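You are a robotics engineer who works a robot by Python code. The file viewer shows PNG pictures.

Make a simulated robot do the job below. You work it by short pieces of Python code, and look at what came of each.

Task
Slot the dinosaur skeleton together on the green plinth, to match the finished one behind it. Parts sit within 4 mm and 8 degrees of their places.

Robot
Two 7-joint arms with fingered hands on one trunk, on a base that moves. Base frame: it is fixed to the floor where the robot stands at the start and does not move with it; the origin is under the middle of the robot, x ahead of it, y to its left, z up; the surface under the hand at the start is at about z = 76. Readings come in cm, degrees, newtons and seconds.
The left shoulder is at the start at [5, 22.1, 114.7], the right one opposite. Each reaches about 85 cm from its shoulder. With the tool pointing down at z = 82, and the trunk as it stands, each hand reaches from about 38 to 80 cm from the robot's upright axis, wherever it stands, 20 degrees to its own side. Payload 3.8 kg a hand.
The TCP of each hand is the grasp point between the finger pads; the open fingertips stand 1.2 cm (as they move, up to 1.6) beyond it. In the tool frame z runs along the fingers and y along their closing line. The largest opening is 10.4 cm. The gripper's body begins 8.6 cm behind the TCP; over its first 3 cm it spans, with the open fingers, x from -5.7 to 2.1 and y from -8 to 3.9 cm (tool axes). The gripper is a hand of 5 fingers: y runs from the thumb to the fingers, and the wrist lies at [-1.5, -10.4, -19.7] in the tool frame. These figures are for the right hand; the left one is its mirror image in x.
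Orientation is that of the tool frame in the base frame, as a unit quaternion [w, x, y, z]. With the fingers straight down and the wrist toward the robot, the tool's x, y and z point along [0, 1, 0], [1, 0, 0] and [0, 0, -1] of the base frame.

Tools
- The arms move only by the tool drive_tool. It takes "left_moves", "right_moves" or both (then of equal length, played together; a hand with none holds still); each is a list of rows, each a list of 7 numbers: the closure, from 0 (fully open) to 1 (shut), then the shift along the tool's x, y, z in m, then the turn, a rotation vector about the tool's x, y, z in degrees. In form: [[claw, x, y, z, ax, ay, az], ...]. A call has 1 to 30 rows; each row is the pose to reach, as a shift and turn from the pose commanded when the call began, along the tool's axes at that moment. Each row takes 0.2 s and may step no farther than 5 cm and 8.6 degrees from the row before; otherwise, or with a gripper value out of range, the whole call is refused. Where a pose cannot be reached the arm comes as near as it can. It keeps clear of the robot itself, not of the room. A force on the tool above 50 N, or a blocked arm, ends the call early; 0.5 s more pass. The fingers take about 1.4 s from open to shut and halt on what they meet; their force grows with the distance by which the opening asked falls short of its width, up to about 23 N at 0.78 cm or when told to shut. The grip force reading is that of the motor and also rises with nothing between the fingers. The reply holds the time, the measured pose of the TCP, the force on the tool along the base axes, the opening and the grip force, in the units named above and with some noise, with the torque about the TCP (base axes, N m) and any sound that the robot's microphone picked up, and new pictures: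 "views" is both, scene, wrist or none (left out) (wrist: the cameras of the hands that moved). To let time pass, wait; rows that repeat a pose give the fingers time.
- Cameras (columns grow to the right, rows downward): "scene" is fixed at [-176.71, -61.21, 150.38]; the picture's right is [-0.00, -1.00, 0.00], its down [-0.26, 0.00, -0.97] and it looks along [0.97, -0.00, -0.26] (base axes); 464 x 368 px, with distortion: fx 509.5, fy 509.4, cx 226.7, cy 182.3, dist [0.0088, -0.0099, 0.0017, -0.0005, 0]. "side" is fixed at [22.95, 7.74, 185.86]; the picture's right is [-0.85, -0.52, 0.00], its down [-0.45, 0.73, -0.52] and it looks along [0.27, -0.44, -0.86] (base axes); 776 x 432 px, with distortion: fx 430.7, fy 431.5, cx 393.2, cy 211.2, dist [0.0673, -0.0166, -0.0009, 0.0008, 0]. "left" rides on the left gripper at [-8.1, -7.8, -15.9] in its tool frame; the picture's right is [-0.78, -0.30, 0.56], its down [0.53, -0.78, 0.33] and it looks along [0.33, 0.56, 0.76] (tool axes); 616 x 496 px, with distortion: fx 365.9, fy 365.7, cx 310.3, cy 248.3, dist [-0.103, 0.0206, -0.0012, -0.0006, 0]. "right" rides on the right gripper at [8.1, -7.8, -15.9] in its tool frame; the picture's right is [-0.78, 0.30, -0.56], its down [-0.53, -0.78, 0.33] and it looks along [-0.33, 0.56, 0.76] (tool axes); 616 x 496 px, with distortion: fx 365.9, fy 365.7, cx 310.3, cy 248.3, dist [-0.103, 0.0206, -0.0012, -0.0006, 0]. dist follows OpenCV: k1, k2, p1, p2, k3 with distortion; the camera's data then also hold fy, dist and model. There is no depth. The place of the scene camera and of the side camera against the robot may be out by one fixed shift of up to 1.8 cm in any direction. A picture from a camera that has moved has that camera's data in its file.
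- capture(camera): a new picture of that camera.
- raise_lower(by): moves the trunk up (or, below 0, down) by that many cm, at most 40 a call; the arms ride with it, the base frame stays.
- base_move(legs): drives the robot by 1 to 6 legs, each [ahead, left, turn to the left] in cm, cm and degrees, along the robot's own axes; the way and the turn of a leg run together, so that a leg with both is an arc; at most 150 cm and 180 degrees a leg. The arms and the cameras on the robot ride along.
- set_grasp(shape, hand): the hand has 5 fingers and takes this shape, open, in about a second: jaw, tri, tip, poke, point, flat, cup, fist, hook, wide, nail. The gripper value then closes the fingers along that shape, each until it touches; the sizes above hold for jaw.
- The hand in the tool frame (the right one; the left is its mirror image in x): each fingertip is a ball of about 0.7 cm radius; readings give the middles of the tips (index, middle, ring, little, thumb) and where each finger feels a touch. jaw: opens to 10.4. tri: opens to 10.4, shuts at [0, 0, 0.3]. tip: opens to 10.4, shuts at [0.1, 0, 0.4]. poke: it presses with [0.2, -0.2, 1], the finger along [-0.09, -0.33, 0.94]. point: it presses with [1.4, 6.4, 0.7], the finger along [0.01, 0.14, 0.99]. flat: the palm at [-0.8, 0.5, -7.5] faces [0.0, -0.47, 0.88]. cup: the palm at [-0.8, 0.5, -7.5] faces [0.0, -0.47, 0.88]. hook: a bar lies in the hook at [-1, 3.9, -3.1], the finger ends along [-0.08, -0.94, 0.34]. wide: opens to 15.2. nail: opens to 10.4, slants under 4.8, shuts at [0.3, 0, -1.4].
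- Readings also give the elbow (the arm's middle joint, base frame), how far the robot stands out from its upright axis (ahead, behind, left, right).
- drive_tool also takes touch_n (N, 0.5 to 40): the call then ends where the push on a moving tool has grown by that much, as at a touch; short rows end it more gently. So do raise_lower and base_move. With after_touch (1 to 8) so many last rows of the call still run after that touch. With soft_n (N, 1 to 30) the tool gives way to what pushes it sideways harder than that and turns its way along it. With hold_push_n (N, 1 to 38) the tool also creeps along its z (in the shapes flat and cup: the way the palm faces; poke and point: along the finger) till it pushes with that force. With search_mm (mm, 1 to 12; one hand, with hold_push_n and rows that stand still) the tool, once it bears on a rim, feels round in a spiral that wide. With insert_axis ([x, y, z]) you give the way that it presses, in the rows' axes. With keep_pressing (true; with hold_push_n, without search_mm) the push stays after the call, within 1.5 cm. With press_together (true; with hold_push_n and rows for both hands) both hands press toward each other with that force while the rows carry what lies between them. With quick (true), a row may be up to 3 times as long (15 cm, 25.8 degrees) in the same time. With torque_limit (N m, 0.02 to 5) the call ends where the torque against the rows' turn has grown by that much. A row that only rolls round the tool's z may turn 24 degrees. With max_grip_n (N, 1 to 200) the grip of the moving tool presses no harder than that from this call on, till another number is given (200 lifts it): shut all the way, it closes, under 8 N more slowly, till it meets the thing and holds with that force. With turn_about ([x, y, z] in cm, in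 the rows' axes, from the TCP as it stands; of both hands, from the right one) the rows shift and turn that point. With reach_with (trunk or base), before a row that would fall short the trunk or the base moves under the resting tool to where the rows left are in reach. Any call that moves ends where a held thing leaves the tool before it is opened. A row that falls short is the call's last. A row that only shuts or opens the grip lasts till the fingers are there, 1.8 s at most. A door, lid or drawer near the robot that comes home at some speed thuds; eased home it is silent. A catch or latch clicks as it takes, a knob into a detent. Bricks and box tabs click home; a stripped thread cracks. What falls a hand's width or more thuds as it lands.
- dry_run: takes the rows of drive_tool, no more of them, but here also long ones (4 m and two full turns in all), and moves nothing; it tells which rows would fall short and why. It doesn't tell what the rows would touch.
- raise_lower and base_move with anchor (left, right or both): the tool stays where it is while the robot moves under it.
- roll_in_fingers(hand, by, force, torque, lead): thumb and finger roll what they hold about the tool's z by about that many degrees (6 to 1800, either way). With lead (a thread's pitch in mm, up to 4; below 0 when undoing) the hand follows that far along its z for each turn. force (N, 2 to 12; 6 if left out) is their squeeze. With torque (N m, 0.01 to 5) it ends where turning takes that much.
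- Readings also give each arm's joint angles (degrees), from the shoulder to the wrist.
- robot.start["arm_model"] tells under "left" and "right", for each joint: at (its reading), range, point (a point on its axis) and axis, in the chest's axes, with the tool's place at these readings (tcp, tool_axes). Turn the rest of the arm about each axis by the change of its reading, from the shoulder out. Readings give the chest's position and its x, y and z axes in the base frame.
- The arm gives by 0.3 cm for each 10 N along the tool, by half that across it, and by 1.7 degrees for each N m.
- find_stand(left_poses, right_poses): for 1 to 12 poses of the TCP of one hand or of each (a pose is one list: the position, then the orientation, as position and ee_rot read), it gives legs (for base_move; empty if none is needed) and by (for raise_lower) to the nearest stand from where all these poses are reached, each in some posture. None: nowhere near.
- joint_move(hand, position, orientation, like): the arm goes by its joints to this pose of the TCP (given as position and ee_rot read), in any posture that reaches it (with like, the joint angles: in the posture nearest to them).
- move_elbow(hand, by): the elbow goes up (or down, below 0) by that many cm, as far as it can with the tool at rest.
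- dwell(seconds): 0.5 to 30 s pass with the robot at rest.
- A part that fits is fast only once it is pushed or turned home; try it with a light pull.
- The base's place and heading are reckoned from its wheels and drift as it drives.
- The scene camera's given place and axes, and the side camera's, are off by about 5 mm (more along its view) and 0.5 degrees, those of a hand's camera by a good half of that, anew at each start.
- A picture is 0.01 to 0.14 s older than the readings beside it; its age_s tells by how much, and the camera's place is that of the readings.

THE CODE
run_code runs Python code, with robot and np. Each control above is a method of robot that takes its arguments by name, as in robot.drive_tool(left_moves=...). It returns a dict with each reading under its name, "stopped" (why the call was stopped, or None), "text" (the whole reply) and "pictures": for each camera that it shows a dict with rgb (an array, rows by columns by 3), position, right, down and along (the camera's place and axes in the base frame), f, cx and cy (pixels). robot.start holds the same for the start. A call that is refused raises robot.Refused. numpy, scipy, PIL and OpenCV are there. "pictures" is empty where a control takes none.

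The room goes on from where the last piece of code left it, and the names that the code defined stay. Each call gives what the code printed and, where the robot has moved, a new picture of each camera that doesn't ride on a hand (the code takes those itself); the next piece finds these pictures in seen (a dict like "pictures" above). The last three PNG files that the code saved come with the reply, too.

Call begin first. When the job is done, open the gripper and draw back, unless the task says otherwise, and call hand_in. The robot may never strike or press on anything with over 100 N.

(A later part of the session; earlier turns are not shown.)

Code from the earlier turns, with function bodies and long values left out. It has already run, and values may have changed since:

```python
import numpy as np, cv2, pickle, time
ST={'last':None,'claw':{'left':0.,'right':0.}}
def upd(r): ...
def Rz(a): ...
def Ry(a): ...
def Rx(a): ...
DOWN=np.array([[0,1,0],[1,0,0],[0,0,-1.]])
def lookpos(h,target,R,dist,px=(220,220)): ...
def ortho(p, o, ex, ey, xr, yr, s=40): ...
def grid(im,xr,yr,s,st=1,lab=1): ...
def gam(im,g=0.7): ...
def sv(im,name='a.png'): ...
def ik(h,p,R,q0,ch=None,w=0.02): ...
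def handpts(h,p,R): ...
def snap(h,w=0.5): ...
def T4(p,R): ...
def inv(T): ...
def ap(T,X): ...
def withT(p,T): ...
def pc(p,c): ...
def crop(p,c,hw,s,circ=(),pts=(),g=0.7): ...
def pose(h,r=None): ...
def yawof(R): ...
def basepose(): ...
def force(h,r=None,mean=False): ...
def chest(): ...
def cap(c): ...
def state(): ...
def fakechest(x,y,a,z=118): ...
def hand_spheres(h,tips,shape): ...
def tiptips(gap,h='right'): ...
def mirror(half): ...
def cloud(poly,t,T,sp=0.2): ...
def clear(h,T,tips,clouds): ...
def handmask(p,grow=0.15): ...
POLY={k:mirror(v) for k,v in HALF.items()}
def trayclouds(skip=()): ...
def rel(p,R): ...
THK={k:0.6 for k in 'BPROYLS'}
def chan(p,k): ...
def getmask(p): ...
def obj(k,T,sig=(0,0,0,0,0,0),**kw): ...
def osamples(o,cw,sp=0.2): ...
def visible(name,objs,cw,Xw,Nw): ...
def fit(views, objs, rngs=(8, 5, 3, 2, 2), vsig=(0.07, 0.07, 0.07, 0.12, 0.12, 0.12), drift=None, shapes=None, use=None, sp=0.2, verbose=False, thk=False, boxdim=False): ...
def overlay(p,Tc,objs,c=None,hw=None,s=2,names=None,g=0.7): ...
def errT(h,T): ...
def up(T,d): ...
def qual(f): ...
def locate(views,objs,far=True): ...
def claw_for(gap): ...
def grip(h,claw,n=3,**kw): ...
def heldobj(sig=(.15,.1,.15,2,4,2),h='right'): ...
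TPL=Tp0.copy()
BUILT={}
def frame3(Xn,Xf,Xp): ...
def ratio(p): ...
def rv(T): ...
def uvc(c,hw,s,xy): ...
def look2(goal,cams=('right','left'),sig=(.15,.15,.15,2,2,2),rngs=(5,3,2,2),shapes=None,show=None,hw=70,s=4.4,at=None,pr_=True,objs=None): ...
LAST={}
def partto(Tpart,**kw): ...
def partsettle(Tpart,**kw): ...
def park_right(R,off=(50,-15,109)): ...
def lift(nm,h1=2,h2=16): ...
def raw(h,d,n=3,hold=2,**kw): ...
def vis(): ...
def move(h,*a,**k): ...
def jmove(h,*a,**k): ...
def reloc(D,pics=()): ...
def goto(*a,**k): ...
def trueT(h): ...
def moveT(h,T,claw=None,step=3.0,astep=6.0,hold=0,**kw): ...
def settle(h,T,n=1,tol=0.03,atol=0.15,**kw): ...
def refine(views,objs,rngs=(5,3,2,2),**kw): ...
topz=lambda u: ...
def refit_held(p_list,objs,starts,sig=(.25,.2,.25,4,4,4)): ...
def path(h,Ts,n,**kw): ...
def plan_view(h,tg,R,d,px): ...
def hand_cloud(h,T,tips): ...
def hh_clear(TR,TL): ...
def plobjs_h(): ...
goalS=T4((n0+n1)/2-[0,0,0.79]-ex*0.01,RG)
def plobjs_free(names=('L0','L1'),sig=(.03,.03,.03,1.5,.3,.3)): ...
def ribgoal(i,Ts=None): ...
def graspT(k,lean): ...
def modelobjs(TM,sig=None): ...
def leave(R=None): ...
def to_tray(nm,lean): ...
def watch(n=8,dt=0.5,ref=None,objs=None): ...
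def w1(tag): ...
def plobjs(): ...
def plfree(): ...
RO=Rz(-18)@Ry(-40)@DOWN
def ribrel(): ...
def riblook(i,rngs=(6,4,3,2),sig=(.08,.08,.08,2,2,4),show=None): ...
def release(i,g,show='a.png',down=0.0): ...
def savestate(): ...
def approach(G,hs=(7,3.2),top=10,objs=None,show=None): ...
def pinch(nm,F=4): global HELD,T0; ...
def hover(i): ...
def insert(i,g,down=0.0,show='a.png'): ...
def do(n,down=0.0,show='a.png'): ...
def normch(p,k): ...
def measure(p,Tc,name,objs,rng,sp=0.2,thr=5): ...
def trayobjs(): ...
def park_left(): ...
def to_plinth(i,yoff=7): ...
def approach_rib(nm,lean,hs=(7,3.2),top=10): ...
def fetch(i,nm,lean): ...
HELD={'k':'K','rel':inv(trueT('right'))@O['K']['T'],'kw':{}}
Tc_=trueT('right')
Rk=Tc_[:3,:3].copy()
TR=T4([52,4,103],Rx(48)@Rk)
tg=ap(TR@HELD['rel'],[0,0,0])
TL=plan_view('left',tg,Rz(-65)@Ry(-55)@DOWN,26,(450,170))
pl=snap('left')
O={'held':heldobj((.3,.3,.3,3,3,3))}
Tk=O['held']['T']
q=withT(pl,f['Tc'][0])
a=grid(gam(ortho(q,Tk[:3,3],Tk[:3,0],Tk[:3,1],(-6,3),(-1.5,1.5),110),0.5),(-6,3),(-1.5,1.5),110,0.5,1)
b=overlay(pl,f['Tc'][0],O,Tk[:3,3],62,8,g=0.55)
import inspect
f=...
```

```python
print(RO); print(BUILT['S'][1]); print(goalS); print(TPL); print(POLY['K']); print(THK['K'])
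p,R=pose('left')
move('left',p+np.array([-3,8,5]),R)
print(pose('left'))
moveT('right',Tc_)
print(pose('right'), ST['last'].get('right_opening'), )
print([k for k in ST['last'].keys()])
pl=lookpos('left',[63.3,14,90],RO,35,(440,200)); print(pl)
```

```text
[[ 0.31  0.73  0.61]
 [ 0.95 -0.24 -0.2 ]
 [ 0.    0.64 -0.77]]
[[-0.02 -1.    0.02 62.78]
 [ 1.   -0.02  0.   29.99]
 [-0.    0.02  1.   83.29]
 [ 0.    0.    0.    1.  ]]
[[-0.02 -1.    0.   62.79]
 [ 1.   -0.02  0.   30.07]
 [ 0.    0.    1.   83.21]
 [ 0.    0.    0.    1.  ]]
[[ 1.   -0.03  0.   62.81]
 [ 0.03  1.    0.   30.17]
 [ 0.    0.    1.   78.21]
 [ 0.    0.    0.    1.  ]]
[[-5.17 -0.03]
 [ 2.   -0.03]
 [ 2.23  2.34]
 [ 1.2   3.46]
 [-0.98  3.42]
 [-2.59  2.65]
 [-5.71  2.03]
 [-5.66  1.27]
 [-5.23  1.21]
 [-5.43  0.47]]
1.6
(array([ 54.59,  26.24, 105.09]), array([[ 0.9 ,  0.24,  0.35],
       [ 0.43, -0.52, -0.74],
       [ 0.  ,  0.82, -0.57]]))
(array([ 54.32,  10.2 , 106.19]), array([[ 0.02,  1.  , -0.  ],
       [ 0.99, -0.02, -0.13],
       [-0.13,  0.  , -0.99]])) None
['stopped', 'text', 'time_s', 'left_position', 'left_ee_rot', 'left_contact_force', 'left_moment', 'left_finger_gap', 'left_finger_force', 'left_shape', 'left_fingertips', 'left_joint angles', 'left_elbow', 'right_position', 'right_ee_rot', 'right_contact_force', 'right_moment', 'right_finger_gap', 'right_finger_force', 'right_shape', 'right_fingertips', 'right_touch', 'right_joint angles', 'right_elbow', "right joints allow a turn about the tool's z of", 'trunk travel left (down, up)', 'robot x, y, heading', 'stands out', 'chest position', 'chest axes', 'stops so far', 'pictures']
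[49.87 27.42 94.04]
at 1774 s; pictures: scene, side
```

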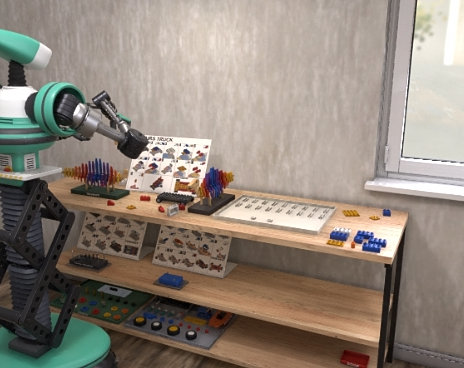

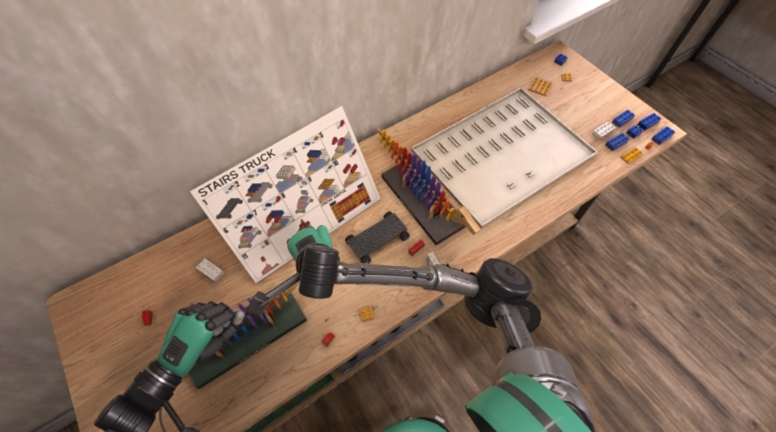

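```python
pl=lookpos('left',[63.3,17,89.5],RO,35,(440,200)); print(pl)
hp=handpts('left',pl,RO); print(hp.min(0),hp.max(0))
print(ik('left',pl,RO,ST['last']['left_joint angles']))
move('left',pl+np.array([1,5,7]),RO); move('left',pl,RO)
p=snap('left'); sv(p['rgb'],'a.png')
print(pose('left'),ST['last']['left_joint angles'])
```

```text
[49.87 30.42 93.54]
[30.72 27.72 88.91] [ 54.74  38.22 101.94]
(array([ 22.62,  58.46, -67.16, 127.46, 138.  ,  47.78, -87.75]), np.float64(0.008857991000495198), np.float64(16.5379418476994))
(array([49.94, 30.41, 93.43]), array([[ 0.31,  0.73,  0.61],
       [ 0.95, -0.23, -0.2 ],
       [-0.  ,  0.64, -0.76]])) [32.5, 60.1, -77.5, 127.5, 138.0, 51.1, -83.1]
at 1779 s; pictures: scene, side, a.png
```

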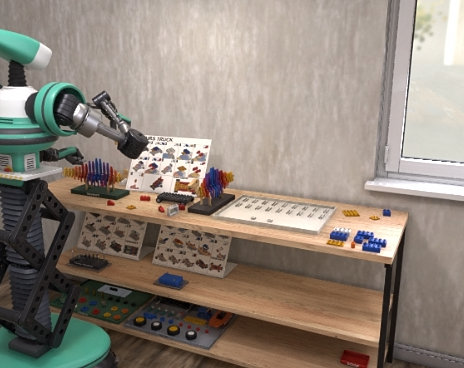

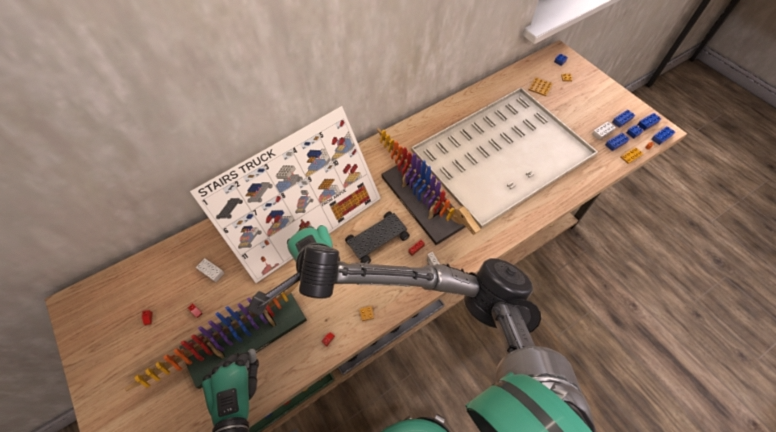

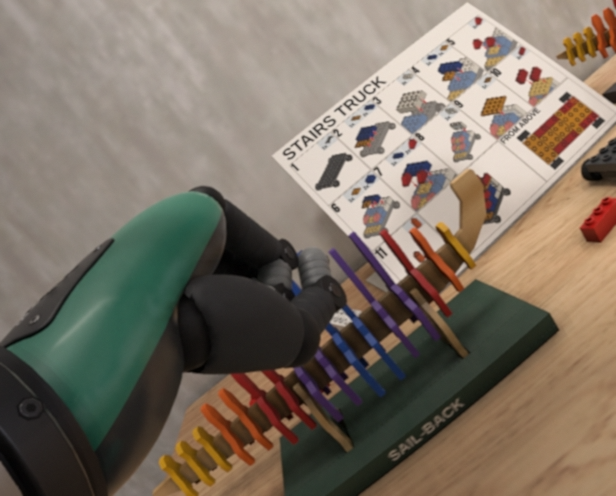

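```python
r=locate([p],plobjs()); print(r)
p=snap('left')
O=plfree(); f=refine([p],O,rngs=(4,3,2,2),vsig=(.15,.15,.12,.2,.2,.2))
print(qual(f), f['x'][('v',0)])
D=inv(goalS)@O['S']['T']; print(D[:3,3],rv(D))
sv(overlay(p,f['Tc'][0],O,[63.2,18,89],110,4),'a.png')
print(pose('right'),pose('left'))
```

```text
locate: good 0.67 n 931 shift [ 1.16 -0.68  0.  ] yaw 0.16
0.67
(1850, 0.73) [-0.01 -0.    0.26  0.36 -0.02 -0.07]
[-0.07 -0.03  0.05] [-1.06 -0.07 -0.08]
(array([ 55.56,   9.56, 106.15]), array([[ 0.02,  1.  , -0.  ],
       [ 0.99, -0.02, -0.13],
       [-0.13,  0.  , -0.99]])) (array([51.1 , 29.75, 93.45]), array([[ 0.3 ,  0.73,  0.61],
       [ 0.95, -0.23, -0.2 ],
       [-0.  ,  0.64, -0.76]]))
at 1779 s; pictures: scene, side, a.png
```

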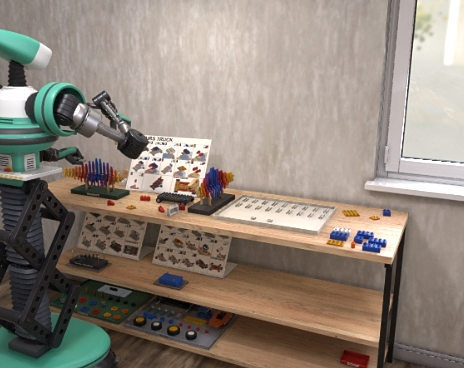

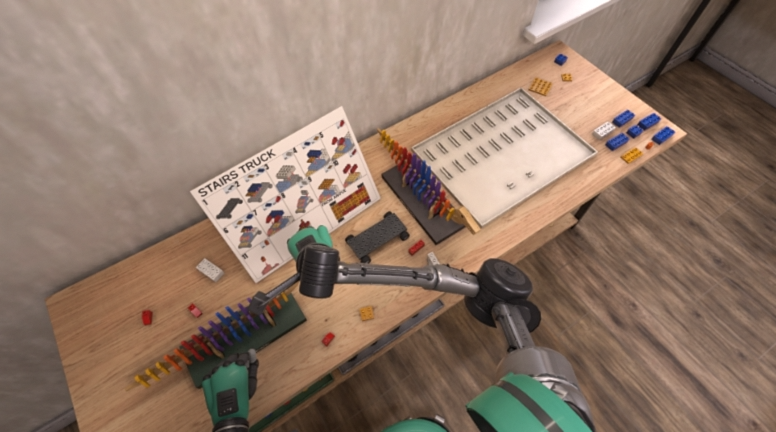

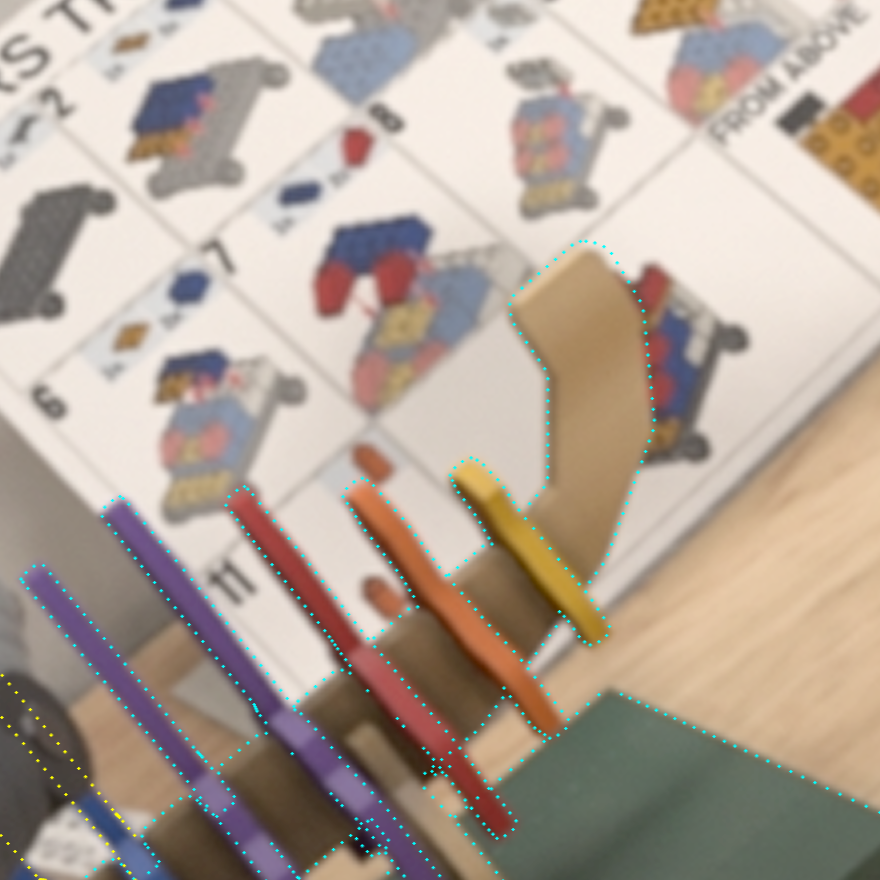

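```python
import glob,os
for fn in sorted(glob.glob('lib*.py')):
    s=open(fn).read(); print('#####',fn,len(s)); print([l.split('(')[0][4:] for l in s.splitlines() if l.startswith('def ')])
print(np.round(POLY['S'],2)[np.array(POLY['S'])[:,0]<-10])
```

```text
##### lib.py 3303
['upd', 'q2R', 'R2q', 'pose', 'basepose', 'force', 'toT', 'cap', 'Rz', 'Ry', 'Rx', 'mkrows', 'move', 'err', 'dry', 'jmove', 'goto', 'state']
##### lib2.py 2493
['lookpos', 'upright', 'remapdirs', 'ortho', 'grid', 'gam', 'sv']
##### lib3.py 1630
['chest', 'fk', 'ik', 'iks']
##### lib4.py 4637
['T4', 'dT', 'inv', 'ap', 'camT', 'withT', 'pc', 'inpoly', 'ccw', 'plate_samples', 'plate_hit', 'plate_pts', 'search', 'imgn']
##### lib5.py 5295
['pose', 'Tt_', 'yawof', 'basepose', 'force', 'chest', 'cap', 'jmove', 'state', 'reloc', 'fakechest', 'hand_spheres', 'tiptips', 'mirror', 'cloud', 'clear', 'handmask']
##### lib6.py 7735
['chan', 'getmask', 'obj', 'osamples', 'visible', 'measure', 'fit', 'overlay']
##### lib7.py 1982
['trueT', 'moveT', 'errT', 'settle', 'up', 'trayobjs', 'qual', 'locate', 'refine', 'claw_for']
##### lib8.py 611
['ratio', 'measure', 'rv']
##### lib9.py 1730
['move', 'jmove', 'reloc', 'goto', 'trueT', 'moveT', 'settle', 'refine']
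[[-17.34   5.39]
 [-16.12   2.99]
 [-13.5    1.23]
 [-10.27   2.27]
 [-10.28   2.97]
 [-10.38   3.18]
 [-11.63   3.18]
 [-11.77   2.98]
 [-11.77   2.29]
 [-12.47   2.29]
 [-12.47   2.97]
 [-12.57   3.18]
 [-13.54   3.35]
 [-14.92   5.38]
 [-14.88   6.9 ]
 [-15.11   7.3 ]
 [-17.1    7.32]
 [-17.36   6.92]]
at 1779 s; pictures: none, as the robot has not moved
```

```python
Ts=BUILT['S'][1]
KG=Ts@T4([-16.15,0,5.93],np.eye(3)); print(KG, rv(inv(goalS)@Ts))
Tg=KG@inv(HELD['rel']); print(Tg)
print(ik('right',Tg[:3,3],Tg[:3,:3],ST['last']['right_joint angles']))
hp=handpts('right',Tg[:3,3],Tg[:3,:3]); print(hp.min(0),hp.max(0))
partto(up(KG,9)); 
partto(up(KG,4.5),step=1.5,hold=1)
D=look2(up(KG,4.5),objs=plfree,show='a.png',at=[-0.5,0,-1],hw=100,s=4)
print(rv(inv(goalS)@LAST['O']['S']['T']))
```

```text
[[-0.02 -1.    0.02 63.29]
 [ 1.   -0.02  0.   13.85]
 [-0.    0.02  1.   89.23]
 [ 0.    0.    0.    1.  ]] [ 1.07  0.01 -0.03]
[[-0.01  1.    0.01 63.35]
 [ 0.99  0.01 -0.16 12.78]
 [-0.16  0.01 -0.99 91.41]
 [ 0.    0.    0.    1.  ]]
(array([ 65.07,  27.89, -80.04,  90.  ,  28.68, -76.  ,  62.79]), np.float64(0.0014757382533791262), np.float64(39.00118297990139))
[52.77  8.74 90.37] [ 69.25  23.19 111.01]
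 held-goal [0.01 0.16 0.12] [-0.26  1.18 -0.23] sd [0.04 0.05 0.04 0.79 0.36 0.71] q [(31, 0.97), (80, 0.56)] all (2852, 0.74) vc [[-0.05, 0.01, -0.14], [-0.02, -0.04, 0.25]]
[ 0.79 -0.05 -0.1 ]
at 1782 s; pictures: scene, side, a.png
```

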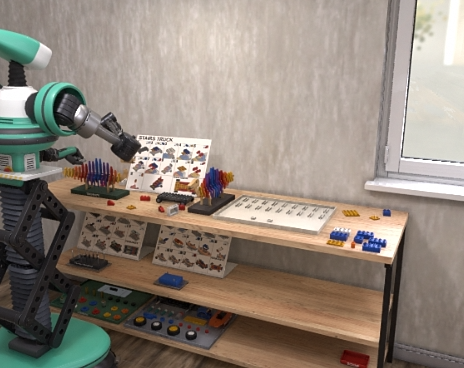

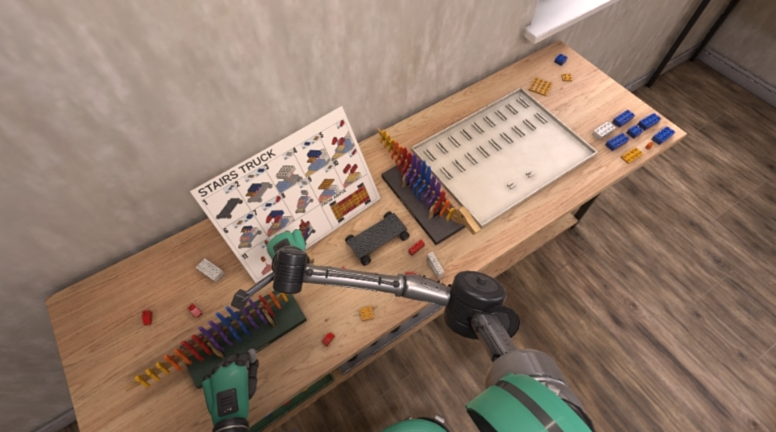

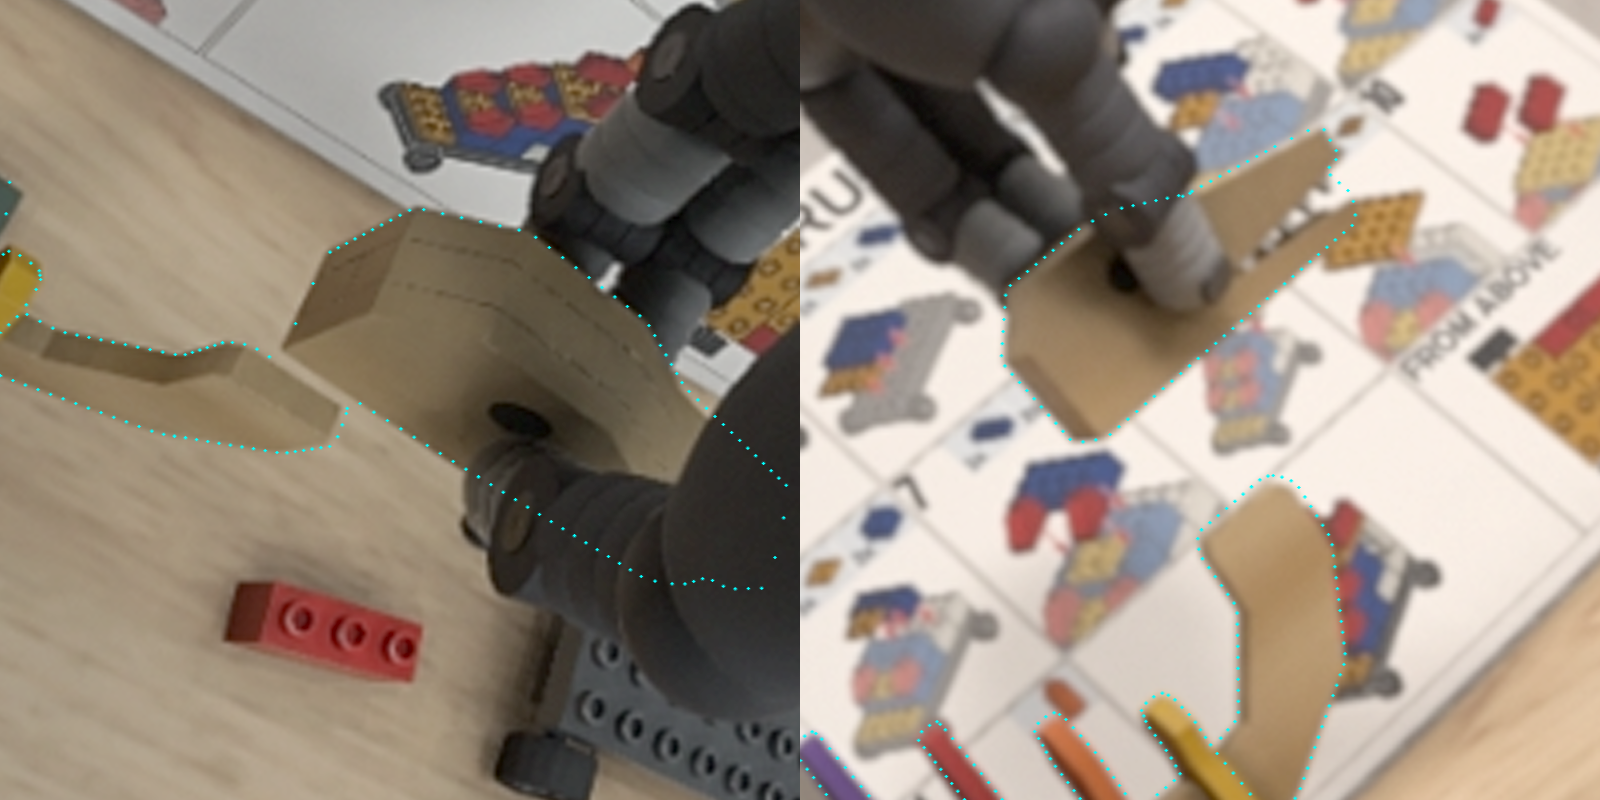

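```python
partto(up(KG,4.5),step=0.5,astep=1.5,hold=1)
def avgcap(c,n=6):
    ps=[]
    for i in range(n):
        ps.append(cap(c))
    p=dict(ps[-1]); p['rgb']=np.clip(np.mean([q['rgb'].astype(np.float32) for q in ps],0)+0.5,0,255).astype(np.uint8)
    for k in list(p):
        if k.startswith('ch_'): del p[k]
    return p
upd(robot.dwell(seconds=0.7))
vr=avgcap('right'); vl=avgcap('left')
print(list(vr.keys()))
O=plfree(); O['held']=heldobj((.15,.15,.15,2,2,2))
f=refine([vr,vl],O,rngs=(4,3,2,2),vsig=(.15,.15,.12,.2,.2,.2))
HELD['rel']=inv(trueT('right'))@O['held']['T']
D=inv(O['S']['T'])@O['held']['T']; print(D[:3,3],rv(D))
def wire(k,T,th=None,sel=None,sp=0.15,ys=None):
    P=np.array(POLY[k]); t=THK[k] if th is None else th; X=[]
    for i in range(len(P)):
        a,b=P[i],P[(i+1)%len(P)]
        if sel is not None and not (sel(a) and sel(b)): continue
        n=max(2,int(np.linalg.norm(b-a)/sp))
        for y in (ys or (-t/2,t/2)):
            for u in np.linspace(0,1,n): q=a+(b-a)*u; X.append([q[0],y,q[1]])
        for y in np.linspace(-t/2,t/2,max(2,int(t/sp))): X.append([a[0],y,a[1]])
    return ap(T,np.array(X))
def showw(p,Tc,O,c,hw,s):
    pts=[(pc(p,ap(inv(Tc),wire('K',O['held']['T'],sp=0.25))),(0,255,255)),(pc(p,ap(inv(Tc),wire('S',O['S']['T'],sel=lambda a:a[0]<-12.5,sp=0.25))),(255,0,0))]
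    cc=pc(p,ap(inv(Tc),np.array([c],float)))[0]
    return crop(p,cc,hw,s,pts=pts,g=0.8)
c=ap(O['held']['T'],[0.5,0,-0.5])
sv(showw(vr,f['Tc'][0],O,c,75,7),'a.png'); sv(showw(vl,f['Tc'][1],O,ap(O['held']['T'],[-.5,0,-1.2]),75,7),'b.png')
```

```text
['position', 'right', 'down', 'along', 'f', 'cx', 'cy', 'fy', 'dist', 'model', 'age_s', 'rgb', 'cam', 'cal', 'Tt', 'tips', 'shape', 'other']
[-16.09   0.01  10.52] [ 0.53  0.5  -0.64]
at 1784 s; pictures: scene, side, a.png, b.png
```

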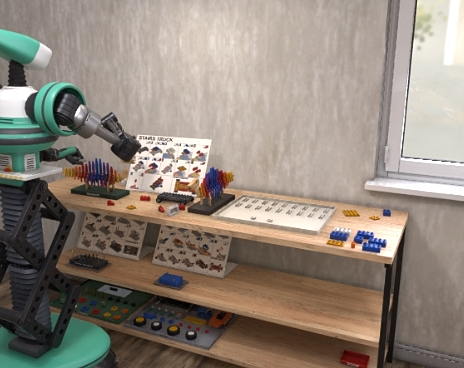

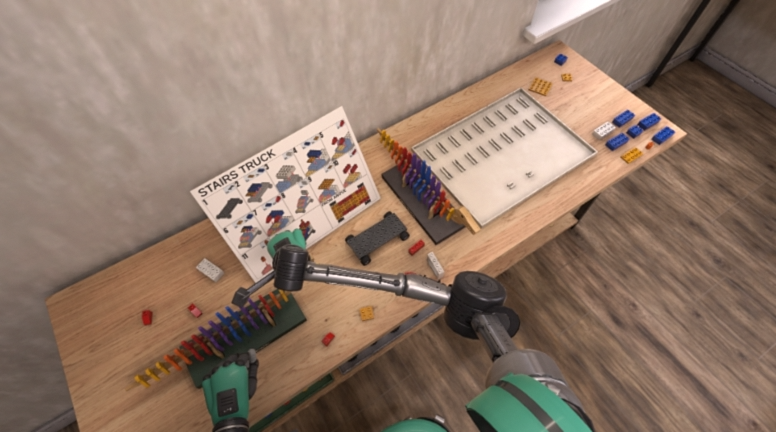

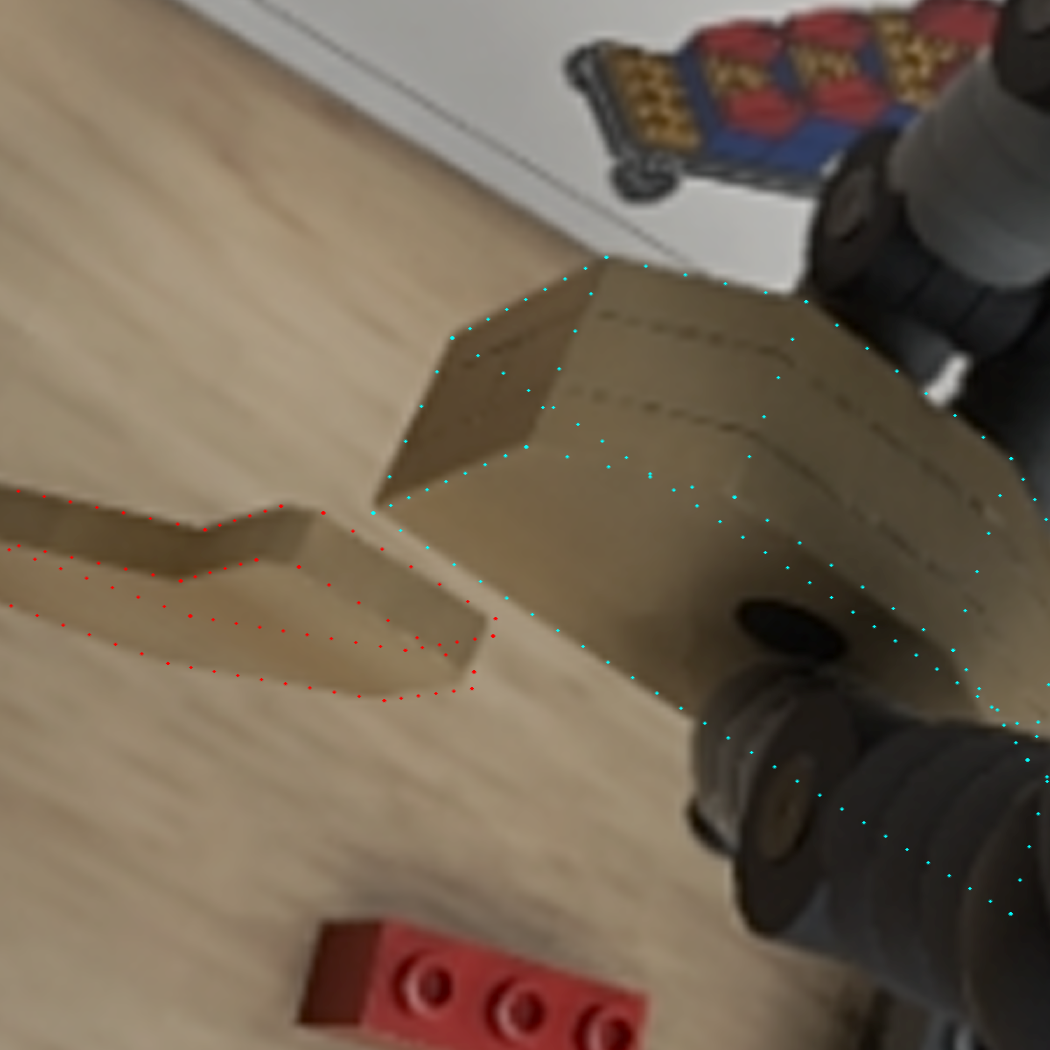

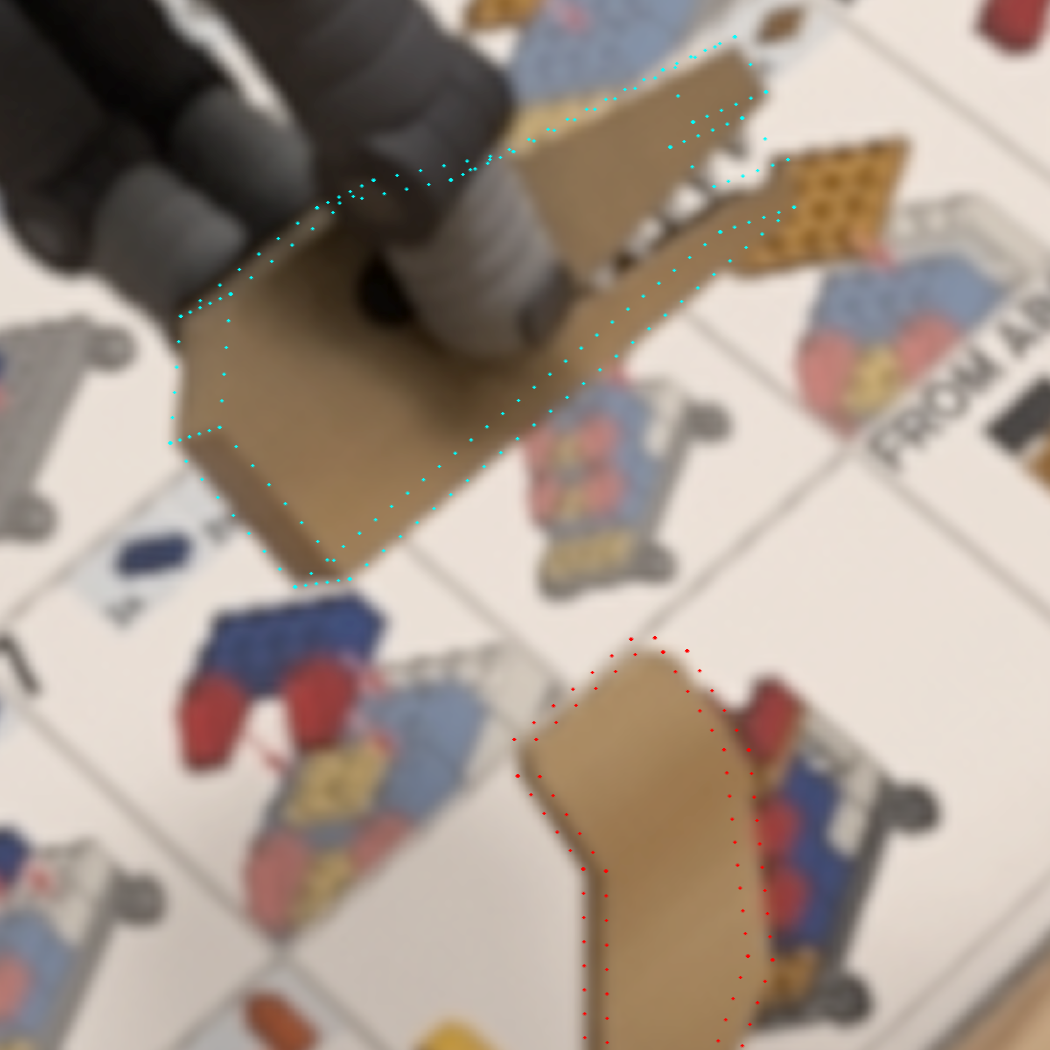

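```python
THK['K']=1.55
def lookK(n=4,show=True,hw=70,s=7,pr=True):
    upd(robot.dwell(seconds=0.6))
    vr=avgcap('right',n); vl=avgcap('left',n)
    O=plfree(); O['held']=heldobj((.12,.12,.12,1,1.5,1))
    f=refine([vr,vl],O,rngs=(4,3,2,2),vsig=(.15,.15,.12,.2,.2,.2),sp=0.15)
    HELD['rel']=inv(trueT('right'))@O['held']['T']
    D=inv(O['S']['T'])@O['held']['T']
    tab=ap(O['S']['T'],[-16.08,0,7.3]); tk=ap(inv(O['held']['T']),tab)
    if pr: print('skull in spine',D[:3,3],rv(D),'| tab top in skull',tk,'| spine rv',rv(inv(goalS)@O['S']['T']),'tab',tab,'q',f['q'].get((0,'held')),f['q'].get((1,'held')))
    LAST.update(vs=[vr,vl],O=O,f=f,D=D,tk=tk,tab=tab)
    if show:
        sv(showw(vr,f['Tc'][0],O,ap(O['held']['T'],[1.2,0,0]),hw,s),'a.png'); sv(showw(vl,f['Tc'][1],O,ap(O['held']['T'],[-.5,0,0]),hw,s),'b.png')
    return D
D=lookK(show=False)
Ts=LAST['O']['S']['T'].copy(); KG=Ts@T4([-16.08,0,5.93],np.eye(3))
def kup(d,dx=0,dy=0): return KG@T4([dx,dy,d],np.eye(3))
partto(kup(2.6),step=0.7,astep=1,hold=1); D=lookK(show=False)
partto(kup(1.8),step=0.4,astep=1,hold=1); D=lookK()
```

```text
skull in spine [-16.07   0.04  10.59] [ 0.79  0.79 -1.44] | tab top in skull [ 0.04 -0.08 -3.29] | spine rv [ 0.23 -0.13 -0.1 ] tab [63.21 13.91 90.5 ] q (48, 1.0) (105, 0.5)
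skull in spine [-16.08   0.06   8.46] [-0.62 -0.82  0.31] | tab top in skull [-0.02 -0.04 -1.16] | spine rv [ 0.98 -0.02 -0.11] tab [63.27 13.88 90.57] q (31, 0.94) (105, 0.57)
skull in spine [-16.02   0.05   7.65] [-0.55 -0.39  0.55] | tab top in skull [-0.07 -0.05 -0.35] | spine rv [ 1.03 -0.   -0.16] tab [63.26 13.88 90.58] q (30, 0.97) (88, 0.68)
at 1787 s; pictures: scene, side, a.png, b.png
```

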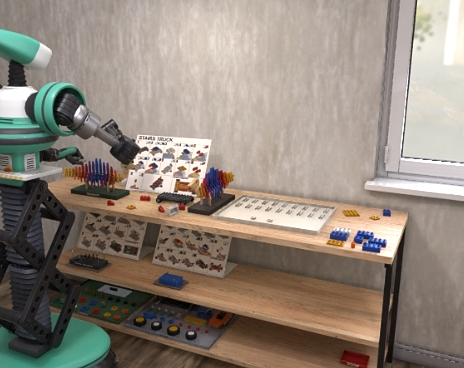

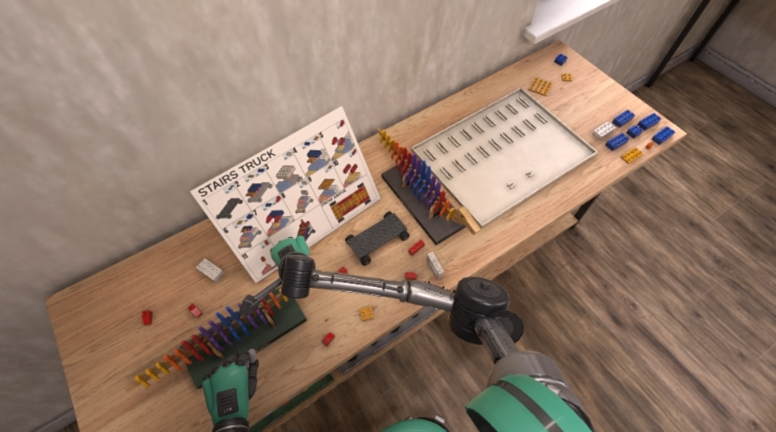

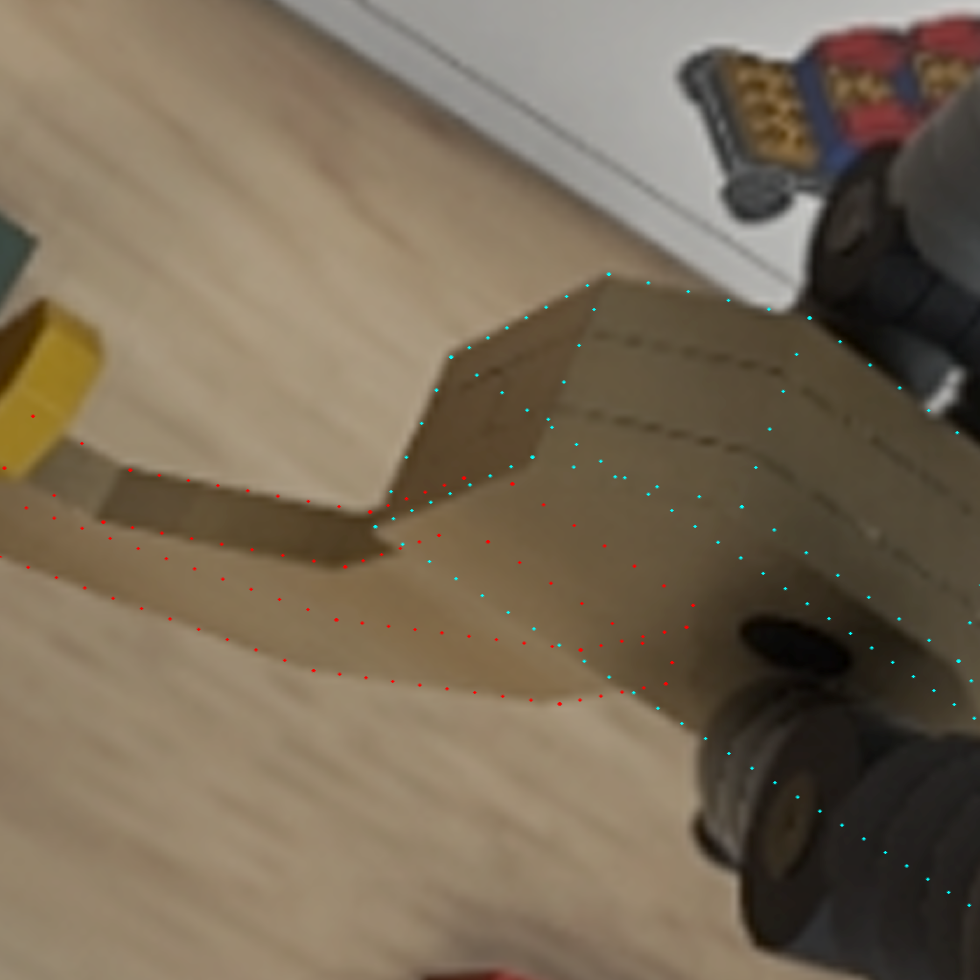

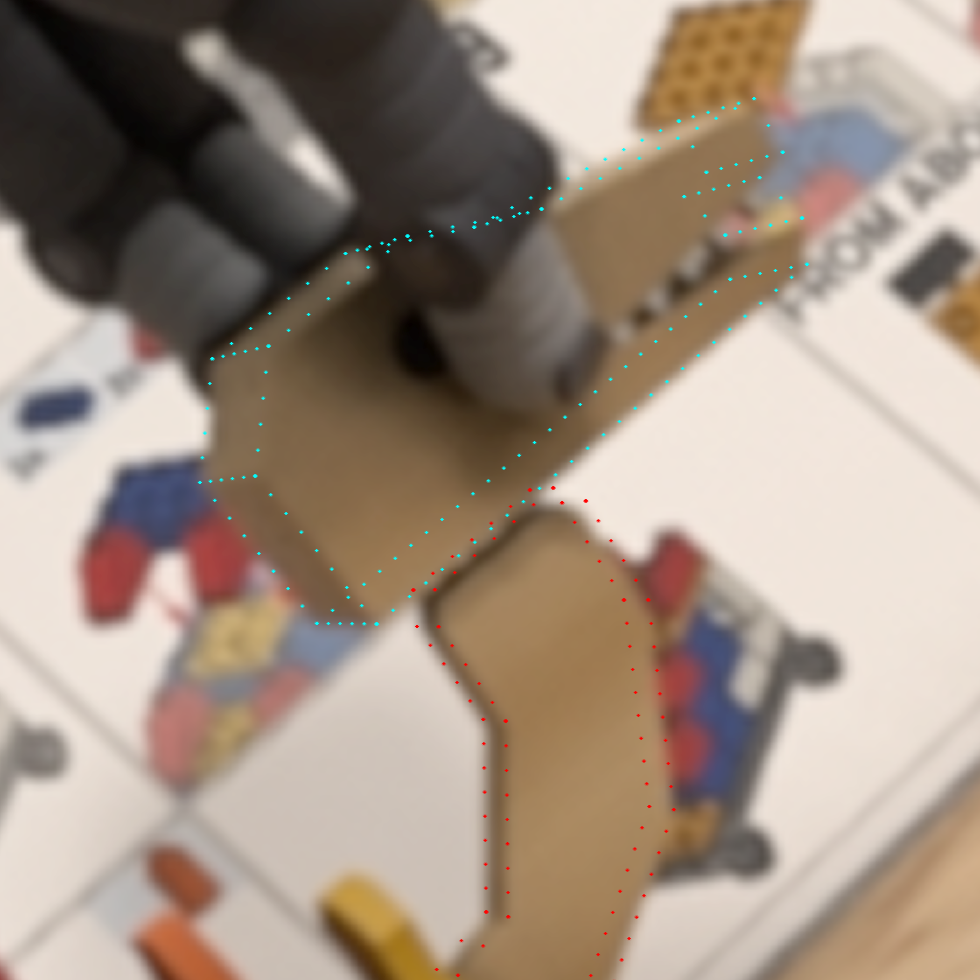

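```python
def kstep(dx,dy,dz):
    A=trueT('right'); Rw=KG[:3,:3]
    return moveT('right',T4(A[:3,3]+Rw@np.array([dx,dy,dz]),A[:3,:3]),step=0.1,astep=1,hold=1)
kstep(-0.05,-0.05,-0.1); D=lookK(show=False)
for i in range(4):
    r=kstep(0,0,-0.2); D=lookK(show=(i==3))
    pit=rv(inv(goalS)@LAST['O']['S']['T'])[1]
    print('   force',r['right_contact_force'],r['stopped'],'pitch',round(pit,2))
    if abs(pit)>0.5: lookK(); break
```

```text
skull in spine [-16.    -0.06   7.43] [-0.62 -0.75  0.69] | tab top in skull [-0.08  0.06 -0.13] | spine rv [ 0.98  0.01 -0.16] tab [63.25 13.89 90.58] q (30, 0.9) (87, 0.82)
skull in spine [-16.04  -0.09   7.26] [-0.22 -0.67  0.98] | tab top in skull [-0.04  0.09  0.04] | spine rv [ 0.88  0.02 -0.15] tab [63.25 13.9  90.59] q (28, 0.93) (87, 0.82)
   force [-0.8, -0.4, 0.5] None pitch 0.02
skull in spine [-16.03  -0.05   7.24] [-0.69 -1.11  2.74] | tab top in skull [-0.04  0.05  0.06] | spine rv [ 1.08 -0.12 -0.23] tab [63.28 13.89 90.54] q (29, 0.93) (84, 0.83)
   force [0.3, -0.7, 1.7] None pitch -0.12
skull in spine [-15.96  -0.17   7.19] [ 0.03 -1.41  2.74] | tab top in skull [-0.11  0.17  0.11] | spine rv [ 1.06 -0.29 -0.25] tab [63.27 13.88 90.47] q (29, 0.79) (84, 0.7)
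   force [-0.1, -0.2, 1.3] None pitch -0.29
skull in spine [-15.96  -0.19   7.02] [ 0.3  -2.08  3.08] | tab top in skull [-0.1   0.2   0.29] | spine rv [ 1.09 -0.38 -0.46] tab [63.23 13.84 90.46] q (30, 0.77) (84, 0.77)
   force [-0.2, -0.6, 1.3] None pitch -0.38
at 1795 s; pictures: scene, side, a.png, b.png
```

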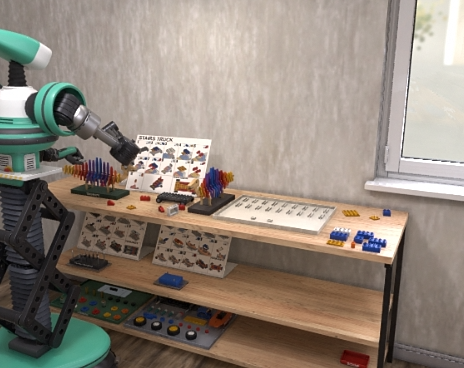

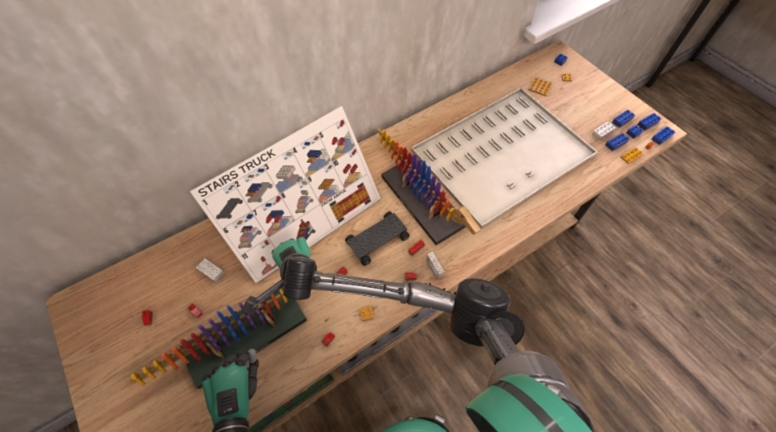

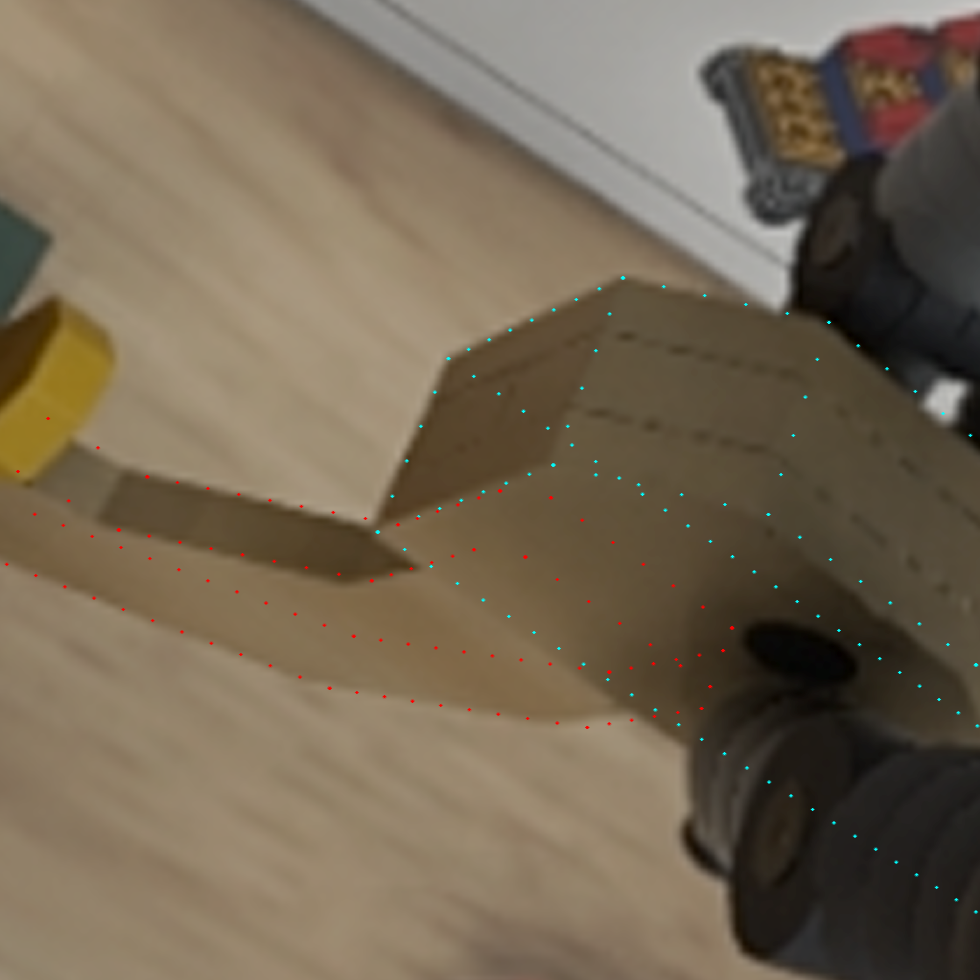

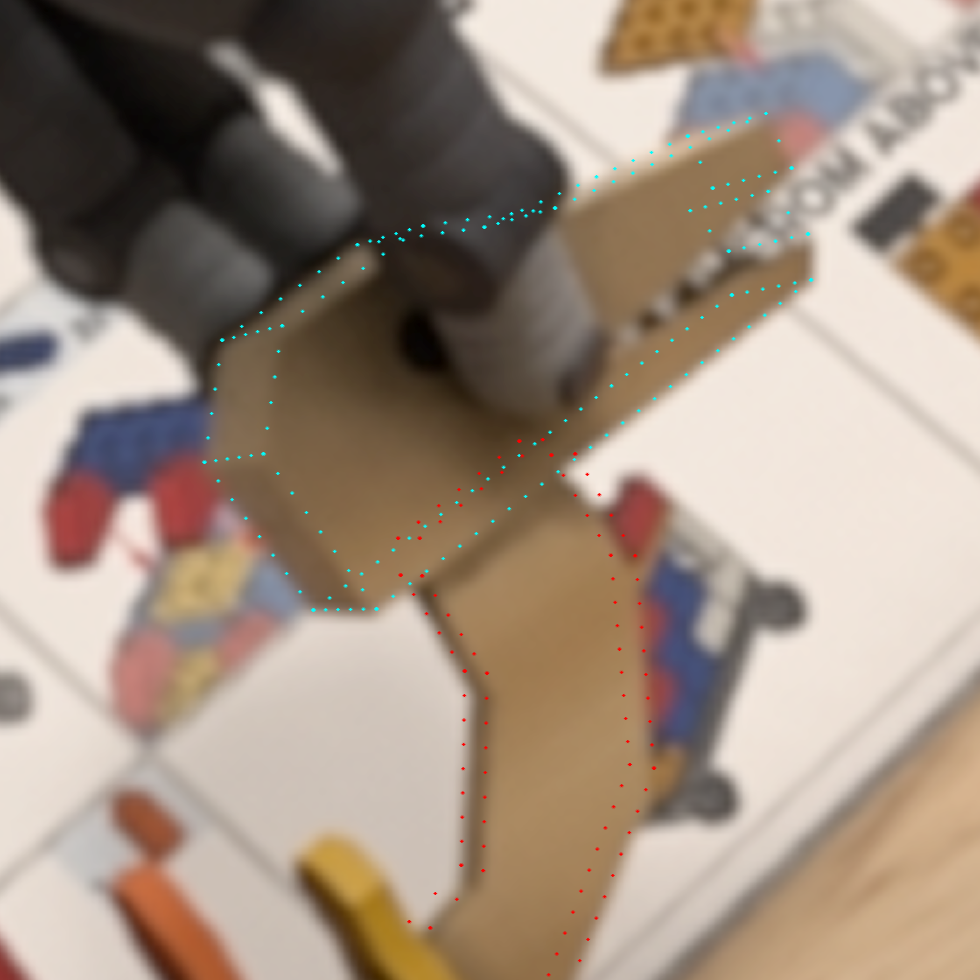

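```python
blocked=(LAST['vs'],LAST['f'])
kstep(0,0,0.5); kstep(0,0,0.7); D=lookK(); 
O=LAST['O']
for i in range(1,17):
    G=ribgoal(i,O['S']['T']); d=inv(G)@O['r%d'%i]['T']; print(i,np.round(d[:3,3],2),np.round(rv(d),1),end=' | ')
print(state())
```

```text
skull in spine [-15.98  -0.08   7.84] [ 0.55 -1.93  2.12] | tab top in skull [-0.12  0.08 -0.53] | spine rv [ 1.18  0.04 -0.25] tab [63.26 13.89 90.6 ] q (30, 0.83) (104, 0.64)
1 [ 0.01 -0.01 -0.08] [-0.7 -0.4 -1.8] | 2 [ 0.06 -0.02 -0.13] [-0.6 -0.6  1.1] | 3 [ 0.   -0.12 -0.11] [-0.9  0.1 -3.6] | 4 [ 0.   -0.02 -0.16] [-0.4  0.2  1.8] | 5 [ 0.05  0.   -0.14] [-0.2 -0.2 -0.8] | 6 [ 0.03 -0.   -0.11] [ 0.1  0.  -0.1] | 7 [-0.01  0.05 -0.11] [-0.3  0.2  0.1] | 8 [ 0.02 -0.07 -0.12] [-0.9  0.1  0.3] | 9 [-0.02 -0.06 -0.13] [-1.3  0.5  1.2] | 10 [ 0.01  0.08 -0.1 ] [0.4 0.2 0.3] | 11 [ 0.05  0.07 -0.08] [ 0.2 -0.5  4.1] | 12 [ 0.05  0.11 -0.09] [ 1.1 -0.7  4.2] | 13 [ 0.09  0.07 -0.04] [ 1.2 -1.7  1.4] | 14 [ 0.01  0.03 -0.  ] [-0.   0.3  2. ] | 15 [-0.04 -0.    0.01] [0.  0.4 0.2] | 16 [-0.04 -0.03  0.01] [ 0.1 -0.2  0.3] | t 1799.3 base [ 7.96 20.31 -0.04] chest [  6.05  20.53 126.29] trunk [-33.4, 12.3]
left [51.1  29.75 93.44] z [ 0.61 -0.2  -0.76] y [ 0.73 -0.23  0.64] gap 9.61 gf 0.1 F [ 0.51 -0.52  0.1 ] J [ 32.  60. -78. 128. 138.  51. -83.] elb [ 19.37  66.59 111.48]
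right [63.63 12.74 93.19] z [ 0.03 -0.13 -0.99] y [1.   0.03 0.02] gap 1.15 gf 5.5 F [ 0.21  0.45 -0.3 ] J [ 49.  24. -57.  92.  17. -81.  48.] elb [ 31.52 -11.11 108.28]
None
at 1799 s; pictures: scene, side, a.png, b.png
```

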